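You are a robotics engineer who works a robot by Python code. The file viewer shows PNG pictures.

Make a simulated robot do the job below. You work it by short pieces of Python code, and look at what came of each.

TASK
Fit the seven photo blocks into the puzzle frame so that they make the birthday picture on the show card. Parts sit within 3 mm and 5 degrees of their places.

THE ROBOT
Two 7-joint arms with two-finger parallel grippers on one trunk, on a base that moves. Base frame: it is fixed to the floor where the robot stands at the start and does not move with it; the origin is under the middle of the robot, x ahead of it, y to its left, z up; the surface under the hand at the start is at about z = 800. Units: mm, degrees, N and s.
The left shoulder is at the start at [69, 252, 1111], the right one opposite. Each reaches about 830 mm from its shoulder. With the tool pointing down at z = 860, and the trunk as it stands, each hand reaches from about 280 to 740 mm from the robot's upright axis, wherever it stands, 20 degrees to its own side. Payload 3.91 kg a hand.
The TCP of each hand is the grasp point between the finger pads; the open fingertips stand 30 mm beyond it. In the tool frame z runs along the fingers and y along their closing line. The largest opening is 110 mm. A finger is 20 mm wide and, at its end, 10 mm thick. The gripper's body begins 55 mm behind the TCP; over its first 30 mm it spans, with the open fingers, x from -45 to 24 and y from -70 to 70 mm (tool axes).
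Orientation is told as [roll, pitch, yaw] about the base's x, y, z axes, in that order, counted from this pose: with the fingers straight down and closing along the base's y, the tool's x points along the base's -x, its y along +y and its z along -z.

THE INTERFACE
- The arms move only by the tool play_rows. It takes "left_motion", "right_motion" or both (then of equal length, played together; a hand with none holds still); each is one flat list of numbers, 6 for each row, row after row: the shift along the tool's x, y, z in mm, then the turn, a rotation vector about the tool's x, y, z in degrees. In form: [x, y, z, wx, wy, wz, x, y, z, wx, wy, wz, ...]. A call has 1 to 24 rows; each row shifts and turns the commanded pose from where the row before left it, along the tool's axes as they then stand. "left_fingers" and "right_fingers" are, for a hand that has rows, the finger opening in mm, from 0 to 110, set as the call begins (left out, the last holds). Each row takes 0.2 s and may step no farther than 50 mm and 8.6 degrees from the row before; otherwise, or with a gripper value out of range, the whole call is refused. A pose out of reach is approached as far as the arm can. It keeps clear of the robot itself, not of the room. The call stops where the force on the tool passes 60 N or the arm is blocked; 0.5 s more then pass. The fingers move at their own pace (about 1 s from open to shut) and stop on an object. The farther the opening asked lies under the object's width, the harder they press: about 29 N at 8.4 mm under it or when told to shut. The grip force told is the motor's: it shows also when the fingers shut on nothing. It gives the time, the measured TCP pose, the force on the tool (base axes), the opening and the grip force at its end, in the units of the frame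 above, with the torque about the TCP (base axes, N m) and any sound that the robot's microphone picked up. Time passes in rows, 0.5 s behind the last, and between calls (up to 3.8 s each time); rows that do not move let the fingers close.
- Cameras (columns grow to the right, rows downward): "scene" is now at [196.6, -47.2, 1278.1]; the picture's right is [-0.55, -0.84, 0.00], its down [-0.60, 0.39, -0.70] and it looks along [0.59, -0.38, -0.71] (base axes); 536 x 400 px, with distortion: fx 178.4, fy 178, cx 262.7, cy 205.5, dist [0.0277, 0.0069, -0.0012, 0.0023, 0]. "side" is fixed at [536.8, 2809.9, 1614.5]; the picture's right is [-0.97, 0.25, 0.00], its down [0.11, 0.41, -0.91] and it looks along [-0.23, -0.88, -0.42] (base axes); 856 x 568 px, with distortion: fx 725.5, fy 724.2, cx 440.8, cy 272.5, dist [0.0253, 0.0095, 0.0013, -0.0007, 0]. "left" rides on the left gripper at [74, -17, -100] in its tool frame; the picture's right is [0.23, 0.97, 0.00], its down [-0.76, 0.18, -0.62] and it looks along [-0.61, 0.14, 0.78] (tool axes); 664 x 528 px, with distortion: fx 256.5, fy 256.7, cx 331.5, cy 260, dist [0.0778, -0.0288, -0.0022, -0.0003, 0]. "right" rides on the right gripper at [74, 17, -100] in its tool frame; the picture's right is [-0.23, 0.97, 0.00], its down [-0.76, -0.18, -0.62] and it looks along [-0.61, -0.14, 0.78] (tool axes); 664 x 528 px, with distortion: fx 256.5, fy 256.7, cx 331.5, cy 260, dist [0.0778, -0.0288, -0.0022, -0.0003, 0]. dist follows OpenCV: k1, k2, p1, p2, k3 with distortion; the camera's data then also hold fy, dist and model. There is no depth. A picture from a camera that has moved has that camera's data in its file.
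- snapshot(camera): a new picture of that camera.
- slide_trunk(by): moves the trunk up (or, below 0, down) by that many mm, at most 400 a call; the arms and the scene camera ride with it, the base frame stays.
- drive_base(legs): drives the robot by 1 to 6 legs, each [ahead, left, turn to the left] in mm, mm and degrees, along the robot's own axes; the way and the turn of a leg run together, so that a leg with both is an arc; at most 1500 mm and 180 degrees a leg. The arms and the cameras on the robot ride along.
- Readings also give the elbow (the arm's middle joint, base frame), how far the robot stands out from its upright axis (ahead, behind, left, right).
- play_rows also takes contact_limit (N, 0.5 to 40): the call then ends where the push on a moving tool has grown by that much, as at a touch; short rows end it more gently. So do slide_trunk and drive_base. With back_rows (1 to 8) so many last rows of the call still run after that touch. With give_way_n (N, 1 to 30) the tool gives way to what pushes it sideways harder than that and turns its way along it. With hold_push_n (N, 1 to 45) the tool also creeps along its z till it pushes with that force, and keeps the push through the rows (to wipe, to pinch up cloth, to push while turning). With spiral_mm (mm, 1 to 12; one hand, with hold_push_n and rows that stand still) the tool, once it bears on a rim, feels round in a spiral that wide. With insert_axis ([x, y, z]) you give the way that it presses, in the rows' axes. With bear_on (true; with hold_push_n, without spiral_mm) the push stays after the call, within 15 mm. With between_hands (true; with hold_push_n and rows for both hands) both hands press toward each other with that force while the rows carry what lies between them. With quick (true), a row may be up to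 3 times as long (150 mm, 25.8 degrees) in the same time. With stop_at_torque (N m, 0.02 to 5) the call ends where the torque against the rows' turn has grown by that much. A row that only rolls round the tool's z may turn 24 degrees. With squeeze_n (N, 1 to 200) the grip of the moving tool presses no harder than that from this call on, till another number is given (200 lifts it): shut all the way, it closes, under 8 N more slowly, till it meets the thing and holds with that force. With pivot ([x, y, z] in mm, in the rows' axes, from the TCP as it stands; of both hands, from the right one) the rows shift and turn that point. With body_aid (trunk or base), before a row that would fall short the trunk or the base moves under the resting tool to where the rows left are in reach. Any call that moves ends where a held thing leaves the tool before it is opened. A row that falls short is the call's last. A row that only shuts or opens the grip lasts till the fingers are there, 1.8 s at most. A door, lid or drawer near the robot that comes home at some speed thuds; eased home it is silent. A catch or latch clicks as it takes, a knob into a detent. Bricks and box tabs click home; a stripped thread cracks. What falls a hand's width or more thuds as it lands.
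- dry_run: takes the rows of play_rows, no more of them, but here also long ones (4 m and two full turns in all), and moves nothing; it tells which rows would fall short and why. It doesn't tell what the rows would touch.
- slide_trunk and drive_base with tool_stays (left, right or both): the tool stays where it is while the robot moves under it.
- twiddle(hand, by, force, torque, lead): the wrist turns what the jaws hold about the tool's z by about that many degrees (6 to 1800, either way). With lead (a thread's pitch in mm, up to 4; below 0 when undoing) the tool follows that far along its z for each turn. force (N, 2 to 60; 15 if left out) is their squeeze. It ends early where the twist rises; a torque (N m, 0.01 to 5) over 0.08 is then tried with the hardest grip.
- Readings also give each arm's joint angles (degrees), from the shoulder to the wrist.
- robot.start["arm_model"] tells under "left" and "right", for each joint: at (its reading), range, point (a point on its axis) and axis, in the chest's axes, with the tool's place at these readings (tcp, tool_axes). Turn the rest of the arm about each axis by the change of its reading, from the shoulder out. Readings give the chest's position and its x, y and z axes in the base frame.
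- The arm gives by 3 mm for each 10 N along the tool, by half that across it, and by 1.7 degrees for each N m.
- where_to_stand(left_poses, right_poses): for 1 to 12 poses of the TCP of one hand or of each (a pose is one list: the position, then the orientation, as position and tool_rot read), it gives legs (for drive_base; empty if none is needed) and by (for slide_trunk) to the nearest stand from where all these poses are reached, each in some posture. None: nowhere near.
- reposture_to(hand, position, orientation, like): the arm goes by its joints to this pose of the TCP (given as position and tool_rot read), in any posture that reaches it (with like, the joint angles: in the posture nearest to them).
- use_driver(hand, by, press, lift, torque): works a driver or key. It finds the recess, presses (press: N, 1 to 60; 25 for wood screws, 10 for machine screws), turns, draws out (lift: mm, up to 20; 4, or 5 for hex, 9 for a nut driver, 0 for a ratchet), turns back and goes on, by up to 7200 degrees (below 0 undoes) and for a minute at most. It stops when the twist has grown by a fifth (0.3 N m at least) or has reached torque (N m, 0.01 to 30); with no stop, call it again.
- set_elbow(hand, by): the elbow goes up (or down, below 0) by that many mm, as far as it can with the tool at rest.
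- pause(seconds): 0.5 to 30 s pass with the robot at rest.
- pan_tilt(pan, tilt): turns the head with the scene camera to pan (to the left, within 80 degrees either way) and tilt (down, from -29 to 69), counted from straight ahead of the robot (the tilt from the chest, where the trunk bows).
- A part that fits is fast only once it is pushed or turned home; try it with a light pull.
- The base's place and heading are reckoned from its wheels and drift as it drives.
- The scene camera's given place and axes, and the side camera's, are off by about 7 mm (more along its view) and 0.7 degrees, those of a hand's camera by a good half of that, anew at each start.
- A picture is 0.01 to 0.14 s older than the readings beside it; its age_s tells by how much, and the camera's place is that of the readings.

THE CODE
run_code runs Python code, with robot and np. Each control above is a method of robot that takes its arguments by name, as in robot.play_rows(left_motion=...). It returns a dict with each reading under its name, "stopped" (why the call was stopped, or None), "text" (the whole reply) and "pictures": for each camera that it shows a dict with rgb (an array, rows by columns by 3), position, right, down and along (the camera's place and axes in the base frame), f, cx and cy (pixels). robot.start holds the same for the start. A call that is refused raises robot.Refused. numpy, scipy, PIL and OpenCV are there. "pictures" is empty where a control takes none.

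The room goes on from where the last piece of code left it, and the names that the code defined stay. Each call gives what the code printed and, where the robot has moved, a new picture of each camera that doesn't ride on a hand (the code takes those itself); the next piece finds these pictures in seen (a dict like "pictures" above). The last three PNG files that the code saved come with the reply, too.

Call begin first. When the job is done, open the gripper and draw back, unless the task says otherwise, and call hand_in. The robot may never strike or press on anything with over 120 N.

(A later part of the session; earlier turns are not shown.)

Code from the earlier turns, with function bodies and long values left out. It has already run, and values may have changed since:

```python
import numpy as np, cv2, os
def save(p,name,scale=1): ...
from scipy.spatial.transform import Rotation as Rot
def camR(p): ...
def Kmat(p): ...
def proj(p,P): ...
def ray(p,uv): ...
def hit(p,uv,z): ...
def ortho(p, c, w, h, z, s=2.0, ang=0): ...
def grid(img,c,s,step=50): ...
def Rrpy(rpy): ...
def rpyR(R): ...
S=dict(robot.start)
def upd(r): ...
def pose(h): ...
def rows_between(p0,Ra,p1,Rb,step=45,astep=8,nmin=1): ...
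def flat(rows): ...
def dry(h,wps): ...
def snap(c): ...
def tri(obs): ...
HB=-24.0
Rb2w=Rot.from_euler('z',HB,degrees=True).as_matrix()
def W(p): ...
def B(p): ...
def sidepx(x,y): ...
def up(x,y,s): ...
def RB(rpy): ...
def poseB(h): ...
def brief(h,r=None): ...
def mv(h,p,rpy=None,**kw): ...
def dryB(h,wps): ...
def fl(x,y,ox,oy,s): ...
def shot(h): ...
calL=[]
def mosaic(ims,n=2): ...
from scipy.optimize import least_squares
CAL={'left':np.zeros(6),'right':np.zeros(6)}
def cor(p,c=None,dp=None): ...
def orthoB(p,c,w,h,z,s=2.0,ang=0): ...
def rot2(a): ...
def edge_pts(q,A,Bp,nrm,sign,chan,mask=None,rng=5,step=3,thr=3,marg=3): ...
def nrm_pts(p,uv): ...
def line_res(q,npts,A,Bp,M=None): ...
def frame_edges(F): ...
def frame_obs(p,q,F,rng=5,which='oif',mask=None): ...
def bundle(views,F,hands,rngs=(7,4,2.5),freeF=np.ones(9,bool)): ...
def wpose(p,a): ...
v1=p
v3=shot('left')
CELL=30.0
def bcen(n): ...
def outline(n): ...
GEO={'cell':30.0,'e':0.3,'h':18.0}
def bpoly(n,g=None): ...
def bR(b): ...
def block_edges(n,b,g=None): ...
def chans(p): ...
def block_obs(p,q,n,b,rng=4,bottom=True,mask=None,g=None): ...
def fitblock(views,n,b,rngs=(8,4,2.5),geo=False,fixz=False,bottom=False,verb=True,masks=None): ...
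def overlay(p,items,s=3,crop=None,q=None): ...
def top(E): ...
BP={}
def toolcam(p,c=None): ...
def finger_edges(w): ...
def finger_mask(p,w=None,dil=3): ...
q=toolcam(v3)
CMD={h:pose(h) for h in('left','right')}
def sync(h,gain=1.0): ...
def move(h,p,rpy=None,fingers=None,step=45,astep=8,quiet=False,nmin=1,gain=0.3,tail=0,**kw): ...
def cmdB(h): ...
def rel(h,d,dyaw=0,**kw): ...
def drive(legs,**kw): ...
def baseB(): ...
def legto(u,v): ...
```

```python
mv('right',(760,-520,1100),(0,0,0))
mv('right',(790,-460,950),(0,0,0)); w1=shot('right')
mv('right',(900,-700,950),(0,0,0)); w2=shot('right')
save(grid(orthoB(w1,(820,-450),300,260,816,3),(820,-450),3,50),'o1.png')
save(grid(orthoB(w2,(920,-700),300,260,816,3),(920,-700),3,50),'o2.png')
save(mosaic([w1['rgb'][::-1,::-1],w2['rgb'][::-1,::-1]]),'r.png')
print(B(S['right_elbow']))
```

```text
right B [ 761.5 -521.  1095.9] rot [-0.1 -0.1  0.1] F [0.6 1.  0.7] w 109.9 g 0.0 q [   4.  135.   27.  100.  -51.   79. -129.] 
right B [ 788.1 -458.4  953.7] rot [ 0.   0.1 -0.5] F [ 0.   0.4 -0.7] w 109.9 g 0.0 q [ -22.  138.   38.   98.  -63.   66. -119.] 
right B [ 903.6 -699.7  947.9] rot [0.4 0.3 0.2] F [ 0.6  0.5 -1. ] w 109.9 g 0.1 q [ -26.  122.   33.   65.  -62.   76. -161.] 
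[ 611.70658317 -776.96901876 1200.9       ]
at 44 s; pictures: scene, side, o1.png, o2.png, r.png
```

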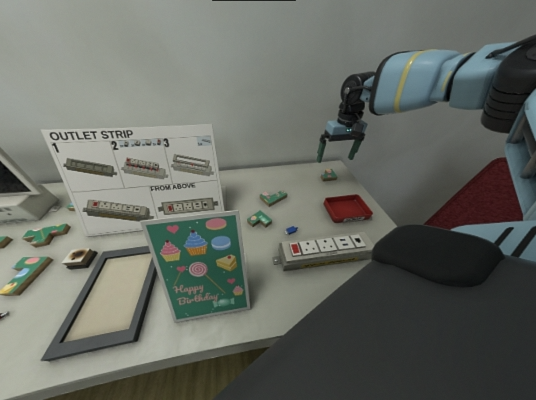

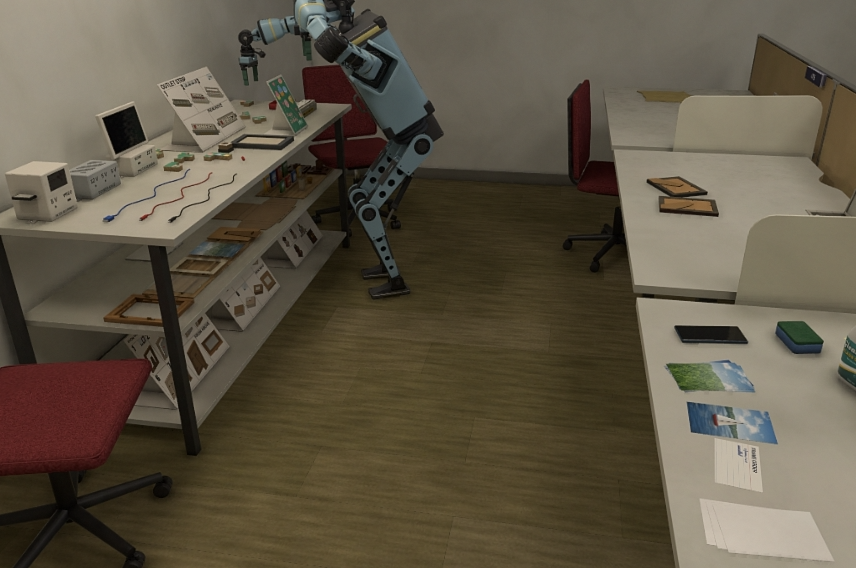

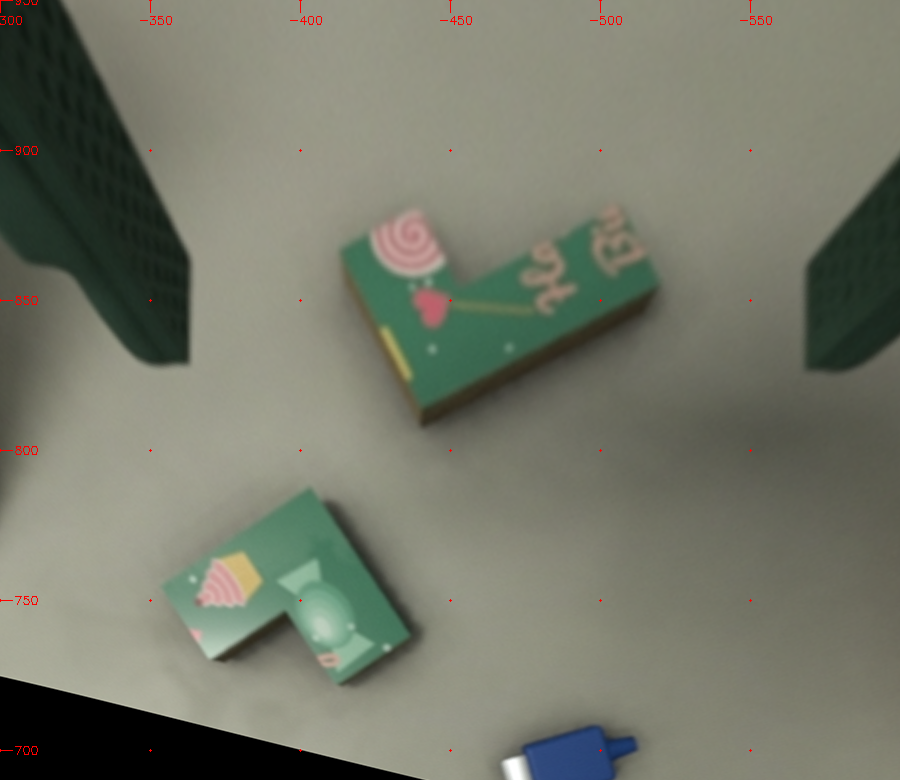

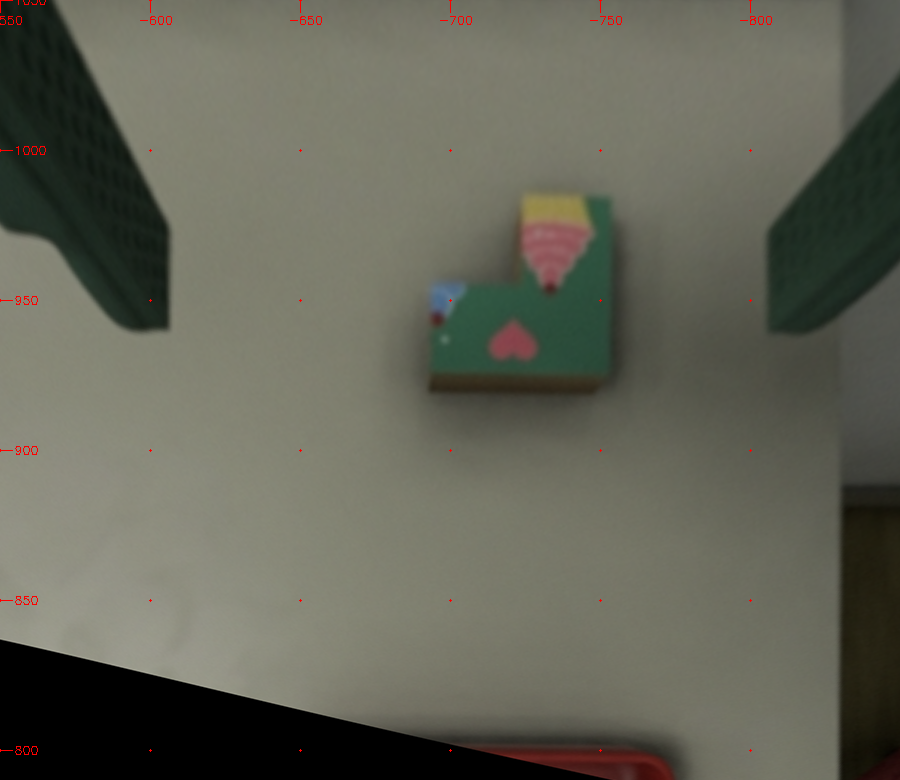

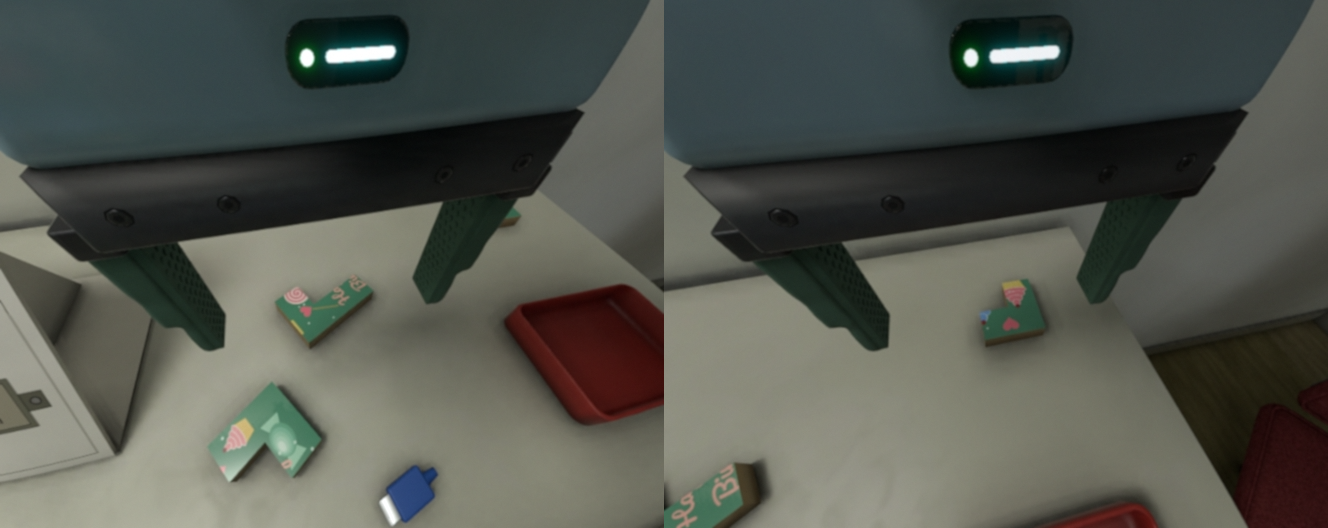

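```python
def sync(h,gain=1.0):
    p,R=pose(h); pc,Rc=CMD[h]; rv=Rot.from_matrix(R@Rc.T).as_rotvec()
    if np.linalg.norm(p-pc)>10 or np.degrees(np.linalg.norm(rv))>2.5:
        if gain<1: print('!! pose off by',B(p-pc).round(1),np.degrees(rv).round(1))
        gain=1.0
    CMD[h]=(pc+gain*(p-pc),Rot.from_rotvec(gain*rv).as_matrix()@Rc)
calR=[w1]
poses=[((810,-460,930),(0,0,0)),((790,-450,890),(0,0,0)),((800,-450,900),(0,0,-50)),((800,-450,910),(0,0,-100)),((800,-460,910),(0,-20,-20)),((810,-440,910),(0,0,30))]
r=dryB('right',poses)
if 'every row is in reach' in r['text']:
    for i,(p_,a_) in enumerate(poses):
        r=mv('right',p_,a_,tail=2,step=35,astep=7)
        if r['stopped']: break
        if i>0: calR.append(shot('right'))
save(mosaic([c['rgb'][:360] for c in calR]),'m.png')
```

```text
every row is in reach
right B [ 809.5 -460.9  929.5] rot [-0.3 -0.5  0.1] F [-0.4  0.6  0.6] w 109.9 g 0.1 q [ -27.  138.   39.   93.  -65.   65. -121.] 
right B [ 788.3 -452.   891.9] rot [-0.3 -0.5  0.2] F [ 0.1 -0.1  0.2] w 109.9 g 0.1 q [ -32.  137.   41.   98.  -70.   62. -115.] 
right B [ 799.2 -450.9  900.4] rot [  0.   -0.1 -50.2] F [-0.7 -0.2 -0.1] w 109.9 g 0.1 q [-30. 139.  40.  95. -67.  62. -68.] 
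right B [ 798.1 -449.8  908.7] rot [   0.    -0.1 -100.1] F [-0.2  0.5  0.8] w 109.9 g 0.1 q [-31. 138.  42.  95. -68.  64. -17.] 
right B [ 800.1 -458.8  909.7] rot [ -0.2 -20.1 -19.5] F [0.2 0.1 1.4] w 109.9 g 0.1 q [-29. 136.  42. 108. -96.  65. -75.] 
right B [ 809.8 -440.5  909. ] rot [-0.1  0.1 29.9] F [ 0.3 -0.5 -0.5] w 109.9 g 0.0 q [ -38.  136.   52.   91.  -73.   70. -147.]
at 56 s; pictures: scene, side, m.png
```

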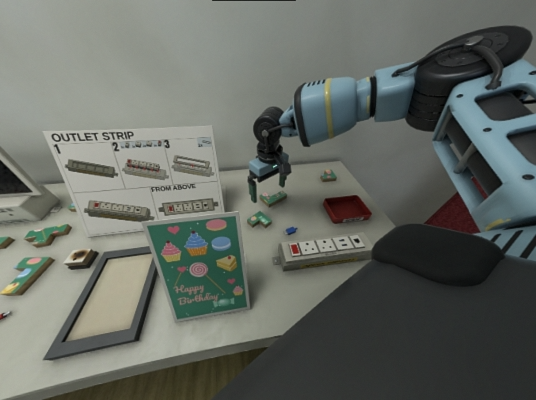

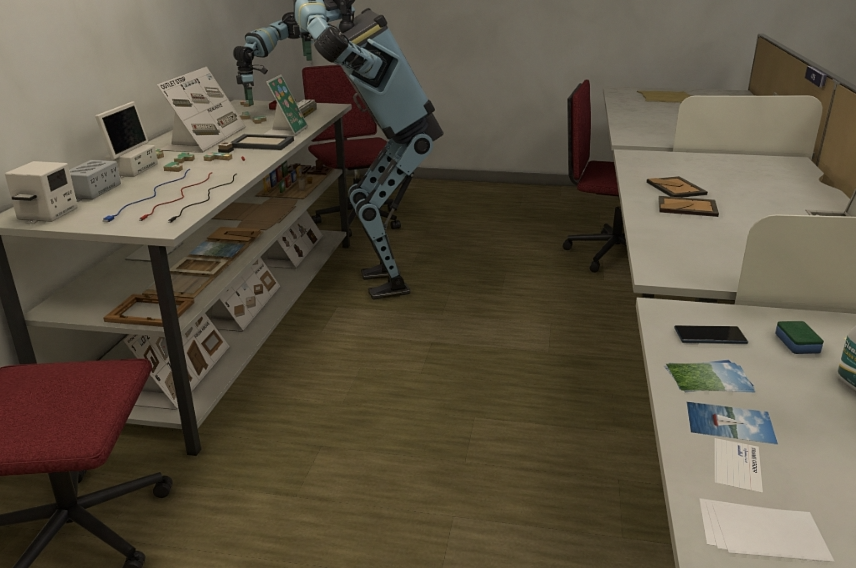

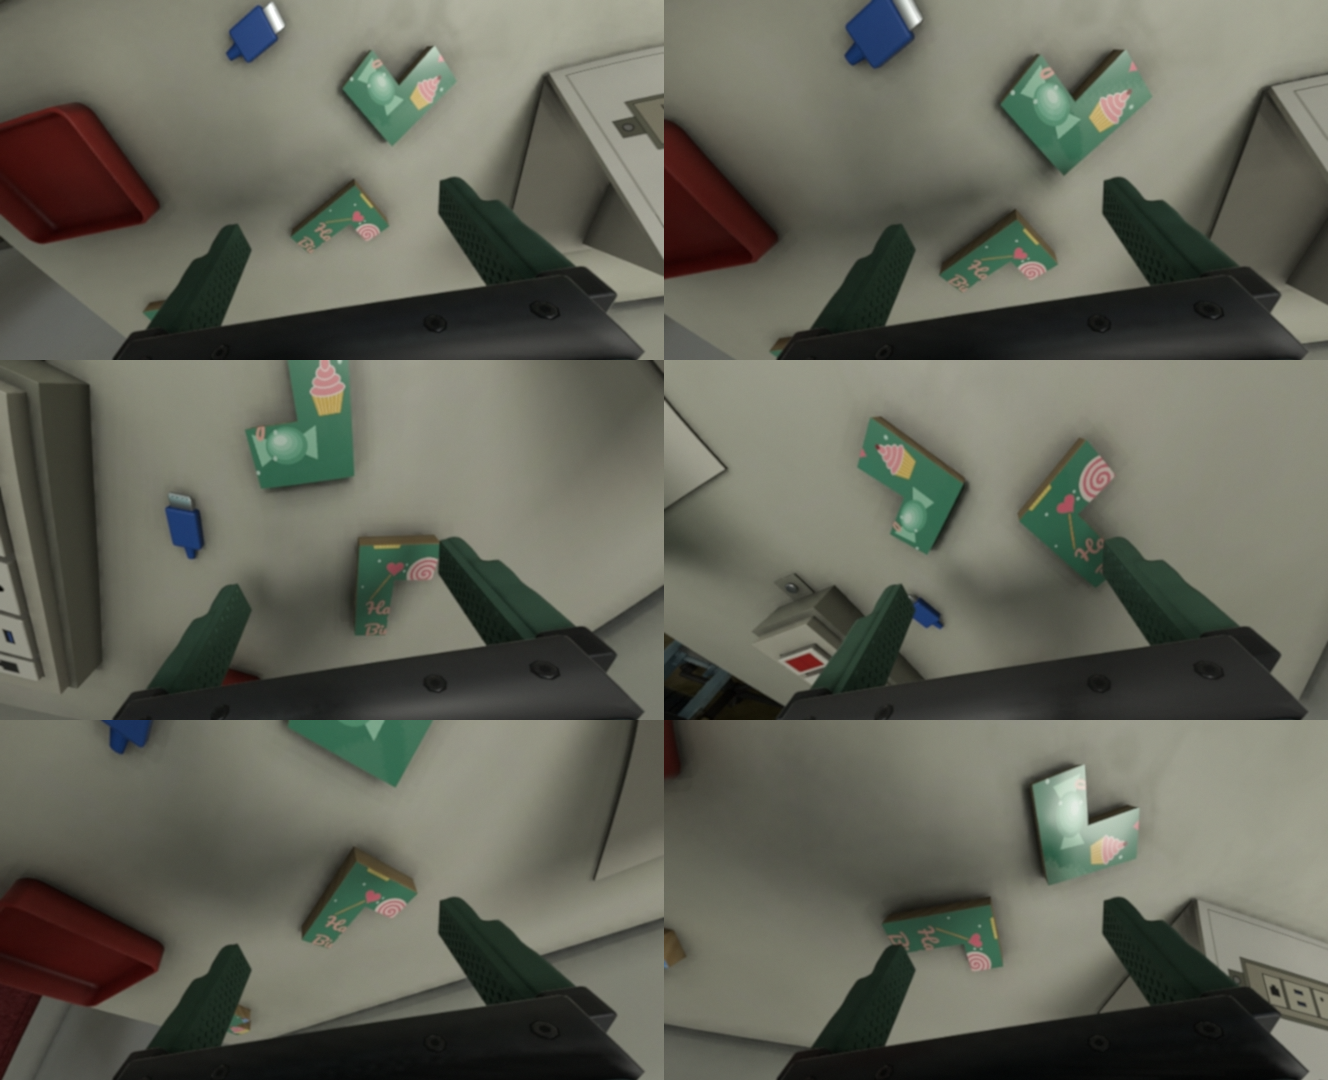

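```python
GEO['e']=0.25
def bundle_b(views,bs,hand,rngs=(12,8,4,2.5),geo=False,bottom=False):
    names=list(bs); X=np.array([bs[n] for n in names],float); c=CAL[hand].copy(); dps=np.zeros((len(views),6)); g=dict(GEO)
    masks=[finger_mask(p,dil=8) for p in views]
    for rng in rngs:
        obs=[[block_obs(p,cor(p,c,dp),n,b,rng,bottom and rng<5,m,g) for n,b in zip(names,X)] for p,dp,m in zip(views,dps,masks)]
        nb=X.size
        def un(x):
            g2=dict(g); g2['cell'],g2['e'],g2['h']=x[-3:]
            return x[:nb].reshape(-1,4),x[nb:nb+6],x[nb+6:-3].reshape(-1,6),g2
        def res(x):
            X2,c2,d2,g2=un(x); Es=[block_edges(n,b,g2) for n,b in zip(names,X2)]; r=[]
            for p,dp,ob in zip(views,d2,obs):
                q=cor(p,c2,dp)
                for E,o in zip(Es,ob):
                    for k,pts in o: r.append(line_res(q,pts,E[k][0],E[k][1])/0.25/np.sqrt(max(1,len(pts)/5)))
                r.append(dp/[.6,.6,.6,.12,.12,.12])
            r.append(c2/[3,3,3,.4,.4,.4]); r.append((X2[:,2]-X2[:,2].mean())/0.05)
            r.append((x[-3:]-[GEO['cell'],GEO['e'],GEO['h']])/([1,1,2] if geo and rng<5 else [.005,.005,.005]))
            return np.concatenate(r)
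        sol=least_squares(res,np.r_[X.ravel(),c,dps.ravel(),g['cell'],g['e'],g['h']],loss='soft_l1',x_scale='jac',max_nfev=25)
        X,c,dps,g=un(sol.x)
    sd=np.sqrt(np.diag(np.linalg.inv(sol.jac.T@sol.jac)))
    for p,dp,ob in zip(views,dps,obs):
        q=cor(p,c,dp); print(dp.round(2),{n+k:round(float(np.median(line_res(q,pts,*block_edges(n,b,g)[k][:2]))),1) for n,b,o in zip(names,X,ob) for k,pts in o})
    print(dict(zip(names,X.round(2))),sd[:4].round(2)); print(c.round(2),sd[nb:nb+6].round(2)); print(g,sd[-3:].round(2))
    return dict(zip(names,X)),c
bs,cR=bundle_b(calR,{'F':[861,-466,816,118],'G':[746,-395,816,124]},'right',geo=True,bottom=True)
p=calR[1]
a=overlay(p,[(finger_edges(110),(255,0,0))],3,30,q=toolcam(p,cR))
b=overlay(p,[(top(block_edges(n,bs[n])),(255,0,0)) for n in bs],3,30,q=cor(p,cR))
save((np.clip((mosaic([a,b],1)/255.)**0.7,0,1)*255).astype(np.uint8),'o1.png')
```

```text
[ 0.21 -0.68 -0.35 -0.06 -0.06 -0.03] {'Ft0': 0.0, 'Fb0': 0.0, 'Ft1': 0.1, 'Ft2': 0.2, 'Ft3': -0.0, 'Ft4': -0.0, 'Ft5': 0.0, 'Fb5': 0.1, 'Gt0': -0.2, 'Gt1': -0.2, 'Gt2': -0.0, 'Gt3': -0.0, 'Gt4': -0.2, 'Gt5': 0.1}
[ 0.36 -0.27 -0.98 -0.   -0.09 -0.03] {'Ft0': -0.0, 'Fb0': -0.1, 'Ft1': -0.0, 'Ft2': 0.1, 'Ft3': 0.1, 'Ft4': -0.1, 'Ft5': 0.1, 'Fb5': -0.1, 'Gt0': -0.1, 'Gt1': -0.0, 'Gt2': -0.1, 'Gt3': 0.0, 'Gt4': -0.2, 'Gt5': 0.0}
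[-0.46 -0.32  1.3   0.02  0.01  0.04] {'Ft0': -0.0, 'Fb0': 0.0, 'Ft2': 0.1, 'Ft3': 0.1, 'Ft4': -0.3, 'Ft5': 0.1, 'Gt0': -0.0, 'Gt1': 0.0, 'Gt3': 0.0, 'Gt4': -0.1, 'Gt5': 0.0}
[ 0.6   0.34  0.43  0.   -0.13  0.04] {'Ft0': -0.0, 'Fb0': -0.1, 'Ft1': -0.1, 'Ft2': 0.1, 'Ft3': 0.2, 'Ft5': -0.0, 'Gt0': -0.1, 'Gt1': 0.1, 'Gt2': -0.1, 'Gt3': 0.0, 'Gb3': 0.1, 'Gt4': -0.3, 'Gt5': 0.0}
[-0.22  0.13  0.39 -0.01  0.04  0.02] {'Ft0': 0.2, 'Fb0': 0.0, 'Ft1': 0.1, 'Ft2': 0.1, 'Ft3': 0.0, 'Ft4': 0.1, 'Ft5': 0.1, 'Fb5': 0.2, 'Gt3': 0.0, 'Gt4': 0.1}
[-0.44  1.45 -0.56 -0.04  0.   -0.07] {'Ft0': 0.1, 'Ft1': 0.1, 'Ft2': 0.1, 'Ft3': -0.0, 'Ft4': 0.1, 'Ft5': 0.1, 'Gt1': -0.3, 'Gt2': -0.0, 'Gt3': -0.2, 'Gt4': 0.0, 'Gt5': 0.0}
{'F': array([ 863.75, -471.19,  818.97,  117.44]), 'G': array([ 748.85, -399.68,  818.97,  123.62])} [1.16 0.78 2.87 0.35]
[ 0.42 -2.59 -1.78  0.14 -0.64  0.1 ] [1.3  0.76 2.14 0.09 0.09 0.34]
{'cell': np.float64(30.221265554941077), 'e': np.float64(0.25503787033805364), 'h': np.float64(18.26454255881489)} [0.42 0.02 0.29]
at 56 s; pictures: o1.png
```

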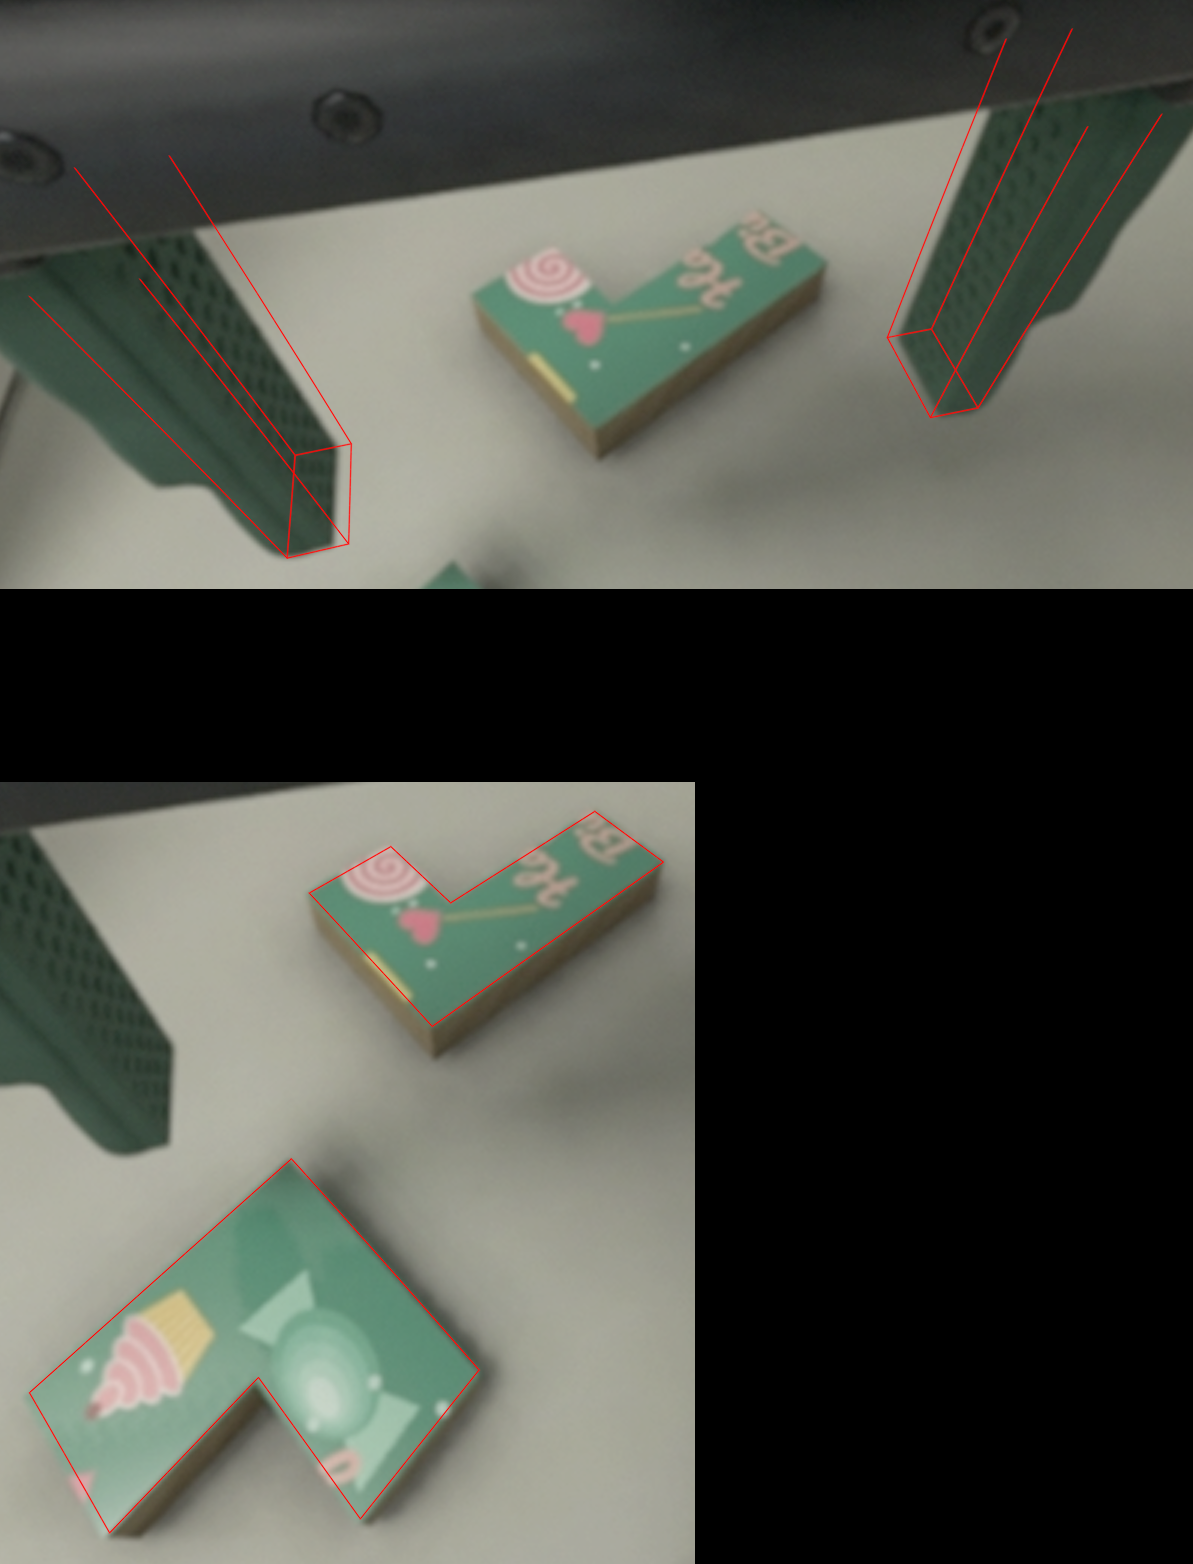

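```python
mv('right',(770,-560,900),(0,0,0),tail=1)
fv=[shot('right')]
def grip(h,w,n=1,**kw):
    r=upd(robot.play_rows(**{h+'_motion':[0]*6*n,h+'_fingers':w},**kw)); return r
for w_ in(80,55): grip('right',w_,3); fv.append(shot('right'))
grip('right',20,3)
mv('right',(770,-560,845),(0,0,0),tail=1)
r=rel('right',(0,0,-25),step=1.5,contact_limit=3); print(r['text'][:300])
r=upd(robot.pause(seconds=0.5)); brief('right')
rel('right',(0,0,50),fingers=20)
def fin_model(w):
    E={}
    for s in(-1,1):
        y=s*w/2
        E['tip%d'%s]=(np.array([-10,y,30.]),np.array([10,y,30.]),np.array([0,0,1.]))
        E['far%d'%s]=(np.array([-10,y,28.]),np.array([-10,y,-10.]),np.array([-1.,0,0]))
    return E
def fin_obs(p,c,rng=5):
    q=toolcam(p,c); gray=p['rgb'].astype(float)@[.5,.5,0]; out=[]
    for k,(A,Bp,n) in fin_model(p['width']).items():
        if (A[1]-q['position'][1])*np.sign(A[1])<8: continue
        o=edge_pts(q,A,Bp,n,1,gray,None,rng,step=1,thr=6,marg=3)
        if len(o)>3: out.append((k,nrm_pts(p,o)))
    return out
for p in fv:
    q=toolcam(p,cR); E=fin_model(p['width'])
    print(p['width'],{k:round(float(np.median(line_res(q,pts,*E[k][:2]))),2) for k,pts in fin_obs(p,cR,8)})
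```

```text
right B [ 768.2 -561.   898.7] rot [-0.1  0.1  0.2] F [-0.1  0.8  0.5] w 109.9 g 0.1 q [ -27.  115.   43.  108.  -81.   71. -120.] 
right B [ 770.9 -562.1  845.4] rot [-0.1  0.1  0.2] F [-0.   0.1 -0.1] w 20.1 g 0.0 q [ -34.  117.   40.  106.  -84.   63. -119.] 
right B [ 770.2 -559.2  829.8] rot [-0.1  0.1  0.2] F [ 0.   0.2 -0.3] w 20.1 g 0.0 q [ -36.  118.   40.  105.  -84.   61. -119.] STOP stopped in row 13 (right hand): the force on the tool changed by as much as was asked; the commanded pose now lies on the row's line, as far along as the tool got
clock: 65.5
left_position: [315.8, -199.6, 1181.9]
left_tool_rot: [-0.1, -0.2, 0.7]
left_wrist_force: [-0.4, -0.5, -0.4]
left_moment: [-0.02, 0.0, -0.05]
left_width: 110.1
left_grasp_force: 0.1
left_joint angles: [149.6, 52.7, -72.1, 122.7, -48.6, 112.3, -98.4]
left_elbow: [250.4, 69.5, 1237.0]
righ
right B [ 770.9 -559.9  829.6] rot [0.  0.1 0.2] F [-0.4  0.2  0.5] w 20.1 g 0.0 q [ -36.  118.   40.  105.  -85.   61. -119.] 
right B [ 772.7 -559.1  880.2] rot [-0.1  0.1  0.2] F [-0.2  0.7 -0.9] w 20.1 g 0.1 q [ -29.  117.   40.  106.  -81.   67. -120.] 
109.9 {'tip-1': -4.69, 'far-1': 2.92, 'tip1': 3.73, 'far1': -1.73}
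79.7 {'tip-1': -4.49, 'far-1': 2.92, 'tip1': 2.89, 'far1': -1.75}
55.0 {'tip-1': -2.38, 'far-1': 1.99, 'tip1': 3.17, 'far1': -3.05}
at 67 s; pictures: scene, side
```

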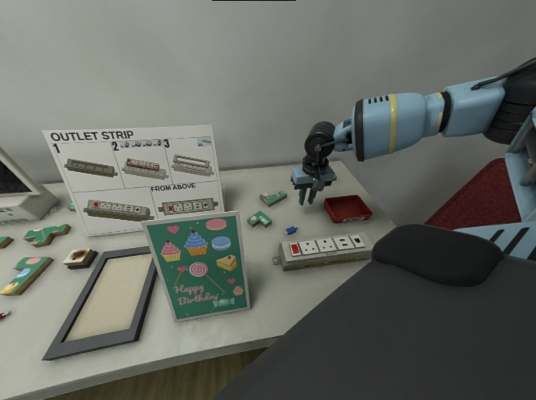

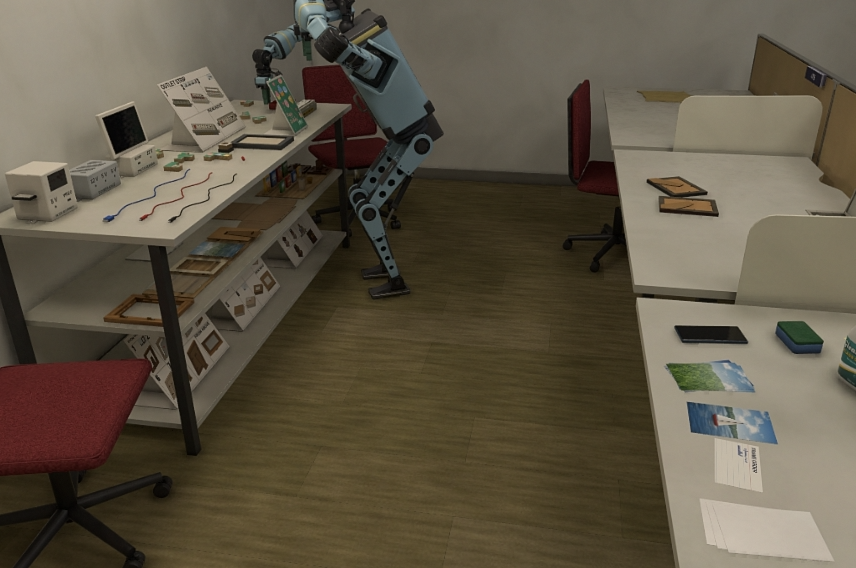

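```python
import inspect
def bundle_b(views,bs,hand,rngs=(12,8,4,2.5),geo=False,bottom=False,ztop=None):
    names=list(bs); X=np.array([bs[n] for n in names],float); c=CAL[hand].copy(); dps=np.zeros((len(views),6)); g=dict(GEO)
    masks=[finger_mask(p,dil=8) for p in views]
    for rng in rngs:
        obs=[[block_obs(p,cor(p,c,dp),n,b,rng,bottom and rng<5,m,g) for n,b in zip(names,X)] for p,dp,m in zip(views,dps,masks)]
        nb=X.size
        def un(x):
            g2=dict(g); g2['cell'],g2['e'],g2['h']=x[-3:]
            return x[:nb].reshape(-1,4),x[nb:nb+6],x[nb+6:-3].reshape(-1,6),g2
        def res(x):
            X2,c2,d2,g2=un(x); Es=[block_edges(n,b,g2) for n,b in zip(names,X2)]; r=[]
            for p,dp,ob in zip(views,d2,obs):
                q=cor(p,c2,dp)
                for E,o in zip(Es,ob):
                    for k,pts in o: r.append(line_res(q,pts,E[k][0],E[k][1])/0.25/np.sqrt(max(1,len(pts)/5)))
                r.append(dp/[.6,.6,.6,.12,.12,.12])
            r.append(c2/[3,3,3,.4,.4,.4]); r.append((X2[:,2]-X2[:,2].mean())/0.05)
            if ztop: r.append([(X2[:,2].mean()-ztop)/0.3])
            r.append((x[-3:]-[GEO['cell'],GEO['e'],GEO['h']])/([.005,1,2] if geo and rng<5 else [.005,.005,.005]))
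            return np.concatenate(r)
        sol=least_squares(res,np.r_[X.ravel(),c,dps.ravel(),g['cell'],g['e'],g['h']],loss='soft_l1',x_scale='jac',max_nfev=25)
        X,c,dps,g=un(sol.x)
    sd=np.sqrt(np.diag(np.linalg.inv(sol.jac.T@sol.jac)))
    print(dps.round(2))
    print(dict(zip(names,X.round(2))),sd[:4].round(2)); print(c.round(2),sd[nb:nb+6].round(2)); print(g,sd[-3:].round(2))
    return dict(zip(names,X)),c
CAL['right']=cR
bs,cR=bundle_b(calR,bs,'right',rngs=(4,2.5),geo=True,bottom=True,ztop=817.8)
CAL['right']=cR; BP.update(bs)
for p in fv:
    q=toolcam(p,cR); E=fin_model(p['width'])
    print(p['width'],{k:round(float(np.median(line_res(q,pts,*E[k][:2]))),2) for k,pts in fin_obs(p,cR,8)})
BP['E']=fitblock([w2],'E',[955,-725,818,180])
def bpt(n,b,c,r):
    """bench xy of picture point (col,row in cell-centre units) on block n at pose b"""
    loc=(np.array([2.5-r,1.5-c])-bcen(n))*CELL
    return b[:2]+rot2(b[3])@loc
print(bpt('F',BP['F'],0,2.8),bpt('G',BP['G'],3,4.2),bpt('E',BP['E'],0.5,0))
save(grid(orthoB(v1,(600,220),420,360,800,2.5),(600,220),2.5,50),'o1.png')
```

```text
[[ 0.35 -0.72 -0.68 -0.06 -0.07 -0.03]
 [ 0.49 -0.31 -0.86 -0.01 -0.1  -0.03]
 [-0.38 -0.43  1.35  0.02  0.01  0.05]
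 [ 0.61  0.29  0.43 -0.01 -0.14  0.04]
 [-0.71  0.31  0.3  -0.01  0.05  0.02]
 [-0.4   1.34 -0.57 -0.04  0.02 -0.08]]
{'F': array([ 863.35, -471.09,  817.85,  117.47]), 'G': array([ 749.25, -400.12,  817.85,  123.63])} [0.65 0.74 0.31 0.35]
[-0.07 -2.73  0.72  0.13 -0.64  0.09] [0.71 0.73 0.55 0.09 0.1  0.34]
{'cell': np.float64(30.00009356233363), 'e': np.float64(0.25052490089336904), 'h': np.float64(18.119208799493432)} [0.01 0.02 0.13]
109.9 {'tip-1': -2.9, 'far-1': 2.51, 'tip1': 2.08, 'far1': -1.12}
79.7 {'tip-1': -3.08, 'far-1': 2.6, 'tip1': 1.72, 'far1': -1.29}
55.0 {'tip-1': -1.25, 'far-1': 1.74, 'tip1': 2.6, 'far1': -2.75}
   {'t0': (-0.02, 37), 't1': (0.05, 12), 't2': (-0.06, 17), 't3': (-0.31, 3), 't4': (0.09, 4), 't5': (-0.02, 37)}
E [ 957.47 -727.15  817.27  179.19] 
[ 847.26943606 -472.6836893 ] [ 756.75972633 -384.31894804] [ 942.46908018 -726.94023699]
at 67 s; pictures: o1.png
```

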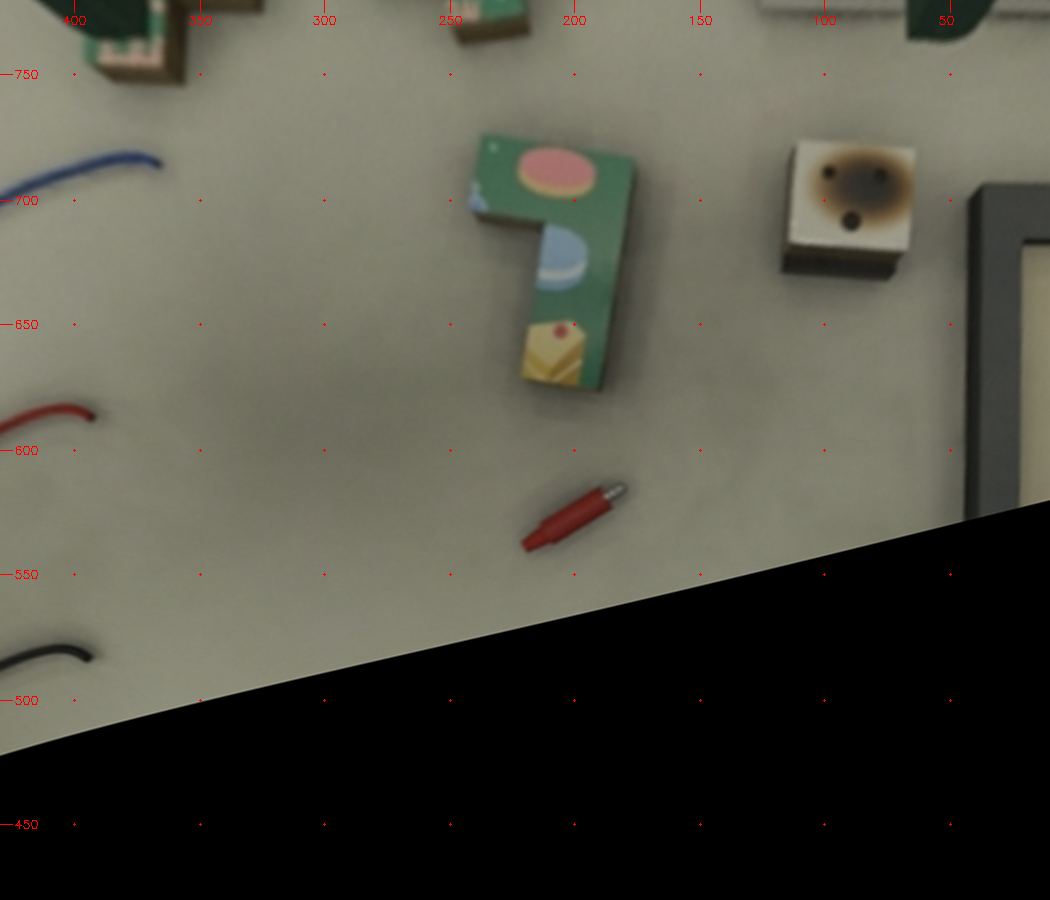

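```python
GEO['h']=18.0
def wrap(a,ref): return a-360*np.round((a-ref)/360)
def hover(h,n,cr,tyaw,w,z=868,show=True):
    b=BP[n]; xy=bpt(n,b,*cr); yaw=wrap(b[3]+tyaw,cmdB(h)[1][2])
    mv(h,(*xy,z),(0,0,yaw),fingers=w,tail=2,step=30,astep=7)
    p=shot(h); b2=fitblock([p],n,b,rngs=(8,4,2.5))
    BP[n]=b2
    if show: save(overlay(p,[(top(block_edges(n,b2)),(255,0,0))],3,120),'o1.png')
    return p
rel('right',(0,0,20))
mv('right',(840,-475,900),(0,0,-62),fingers=50)
p=hover('right','F',(0,3.05),180,50)
```

```text
right B [ 771.3 -559.   898.9] rot [-0.   0.1  0.1] F [0.6 0.5 0.2] w 20.1 g 0.0 q [ -26.  116.   41.  107.  -80.   70. -120.] 
right B [ 841.2 -475.7  899.7] rot [ -0.1   0.  -62.1] F [ 0.1  0.6 -0.2] w 49.8 g 0.0 q [-34. 137.  43.  85. -66.  65. -64.] 
right B [ 850.2 -480.2  869.7] rot [  0.    0.  -62.4] F [ 0.2 -1.1 -0.1] w 49.8 g 0.1 q [-40. 137.  44.  82. -68.  63. -66.] 
   {}
F [ 863.35 -471.09  817.85  117.47]
at 71 s; pictures: scene, side, o1.png
```

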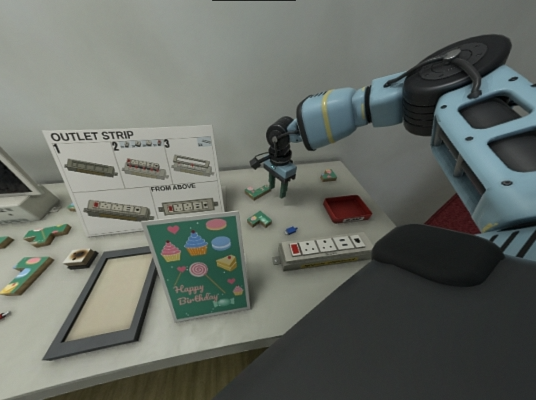

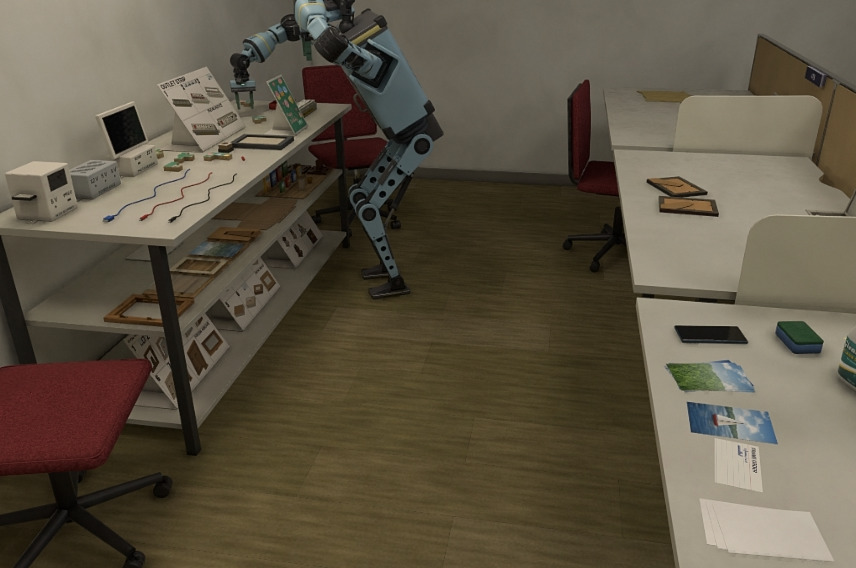

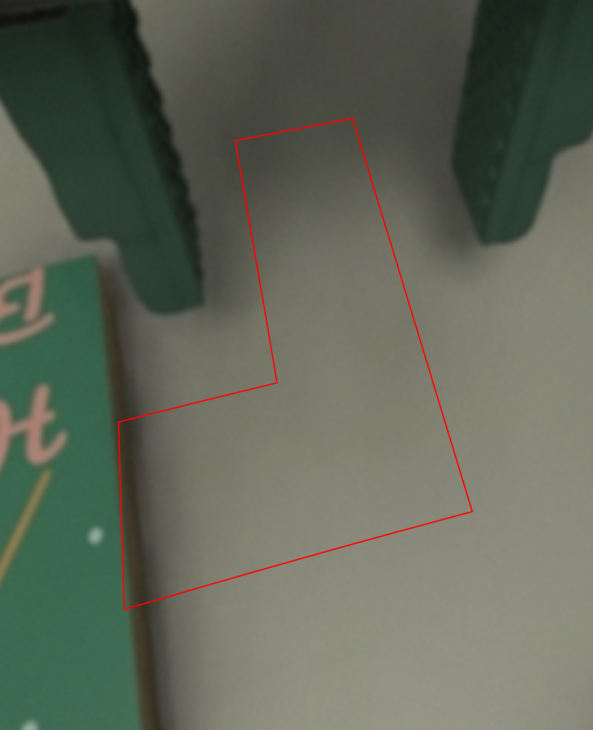

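```python
pA=p
rel('right',(0,0,60),fingers=110,tail=2)
p=shot('right')
save(mosaic([pA['rgb'][::-1,::-1],p['rgb'][::-1,::-1]]),'r.png')
save(grid(orthoB(p,(840,-430),300,300,818,3),(840,-430),3,50),'o1.png')
print(r['text'])
```

```text
right B [ 849.7 -482.5  929.5] rot [  0.1   0.  -62.5] F [ 0.1  0.  -0.3] w 109.5 g 0.2 q [-32. 136.  44.  83. -65.  69. -66.] 
clock: 66.0
left_position: [315.8, -199.6, 1182.0]
left_tool_rot: [-0.1, -0.2, 0.7]
left_wrist_force: [-0.4, -0.9, -0.2]
left_mean force: [0.01, 0.17, -0.16]
left_moment: [-0.03, 0.02, 0.02]
left_width: 110.1
left_grasp_force: 0.0
left_joint angles: [149.6, 52.7, -72.1, 122.7, -48.6, 112.3, -98.4]
left_elbow: [250.4, 69.5, 1237.0]
right_position: [476.5, -825.0, 829.6]
right_tool_rot: [0.0, 0.1, -23.8]
right_wrist_force: [-0.3, 0.3, 0.5]
right_mean force: [0.22, -0.19, -0.1]
right_moment: [-0.01, 0.01, 0.04]
right_width: 20.1
right_grasp_force: 0.0
right_joint angles: [-35.7, 118.3, 39.8, 104.8, -84.6, 60.8, -118.9]
right_elbow: [243.9, -963.2, 1168.2]
trunk travel left (down, up): [-378.0, 137.0]
robot x, y, heading: [2.7, -430.7, 0.8]
stands out: [525.0, 299.0, 570.0, 614.0]
chest position: [53.0, -431.9, 1122.8]
chest axes: [[0.8765, 0.0123, -0.4813], [-0.014, 0.9999, 0.0], [0.4813, 0.0067, 0.8765]]
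head pan, tilt: [-33.0, 45.5]
at 72 s; pictures: scene, side, r.png, o1.png
```

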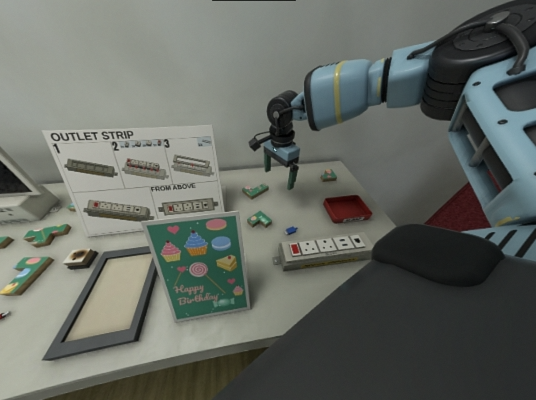

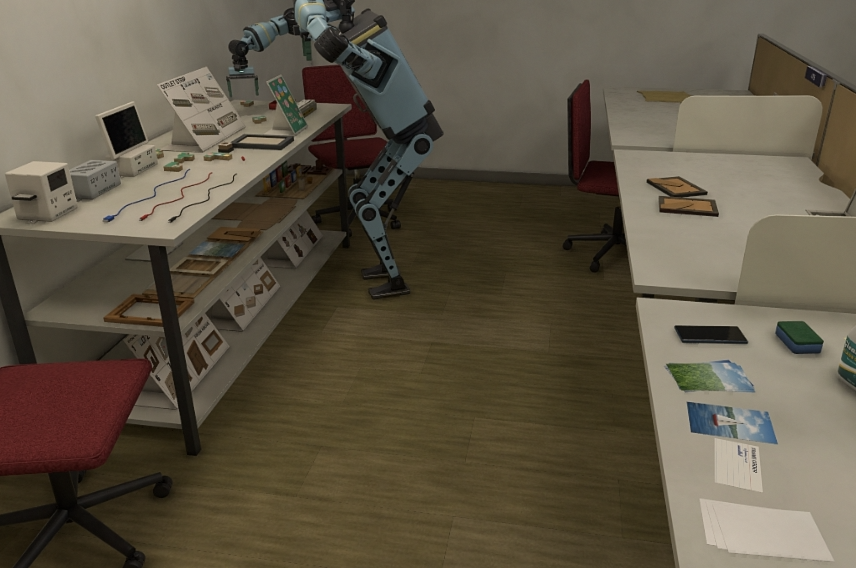

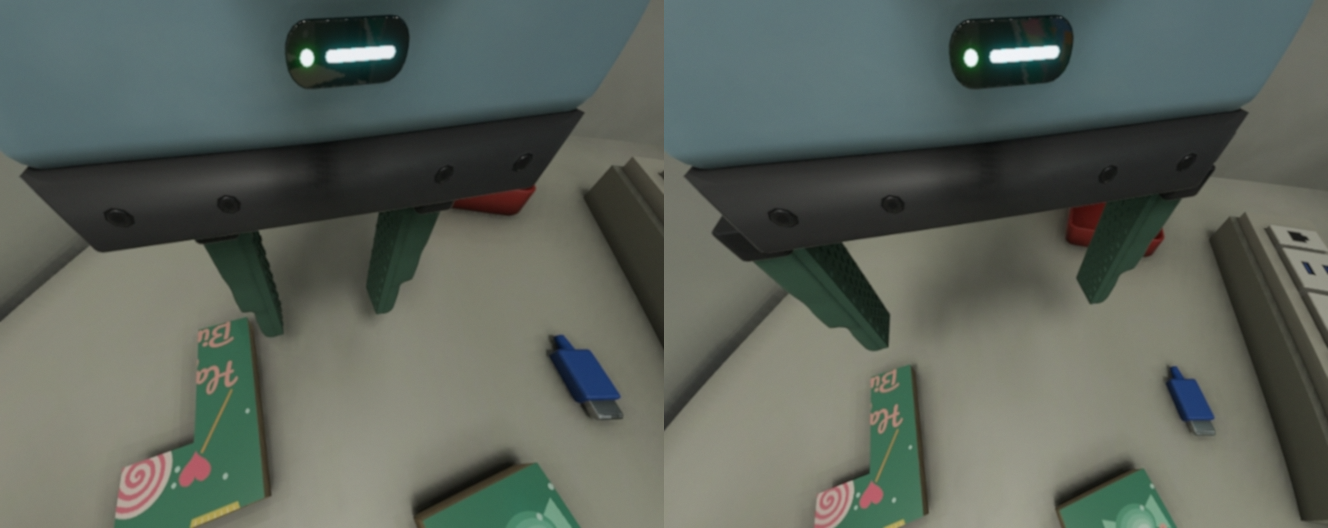

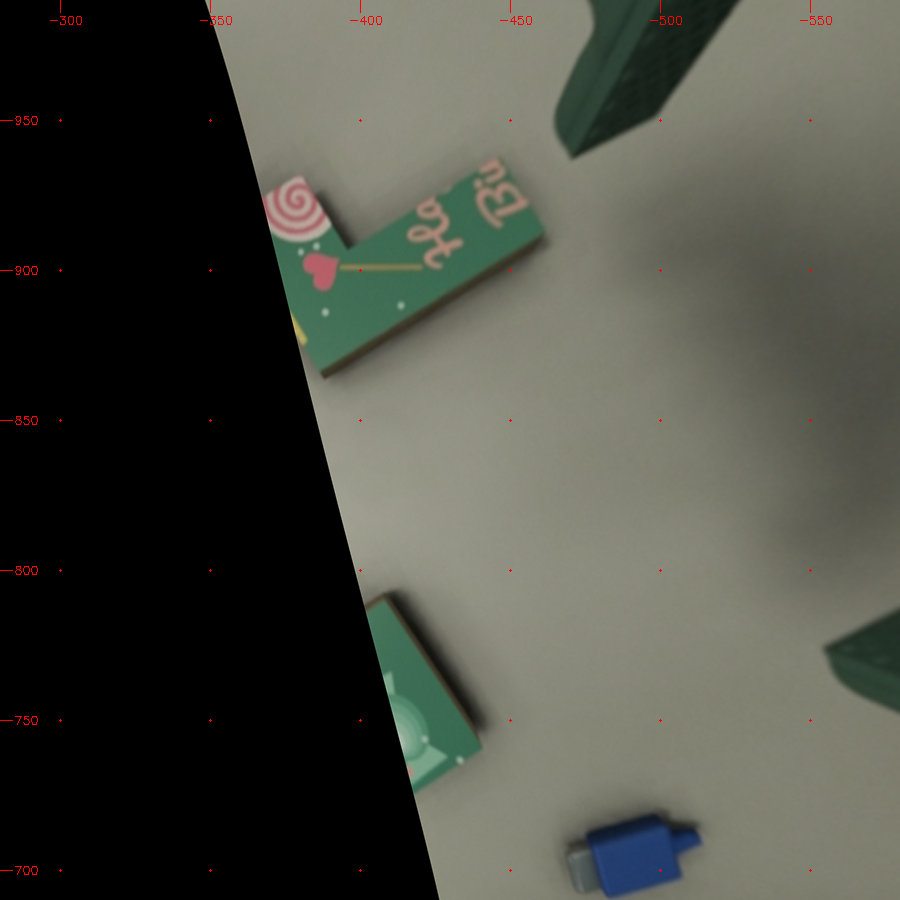

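```python
BP['F']=fitblock([p],'F',[915,-411,818,121.5])
p=hover('right','F',(0,3.05),180,50,z=885)
```

```text
{'t0': (-0.16, 5), 't2': (-0.17, 5), 't3': (0.07, 29), 't4': (0.0, 8), 't5': (0.03, 57)}
F [ 915.11 -408.76  816.95  121.6 ] 
right B [ 902.1 -417.3  886.6] rot [  0.2   0.  -58.5] F [ 0.1 -0.2  1.3] w 49.9 g 0.0 q [-52. 147.  63.  60. -72.  75. -75.] 
   {'t0': (-0.03, 24), 't1': (-0.0, 7), 't2': (0.02, 6), 't3': (0.11, 26), 't4': (-0.14, 4), 't5': (0.02, 57)}
F [ 915.72 -408.86  818.05  121.56]
at 74 s; pictures: scene, side, o1.png
```

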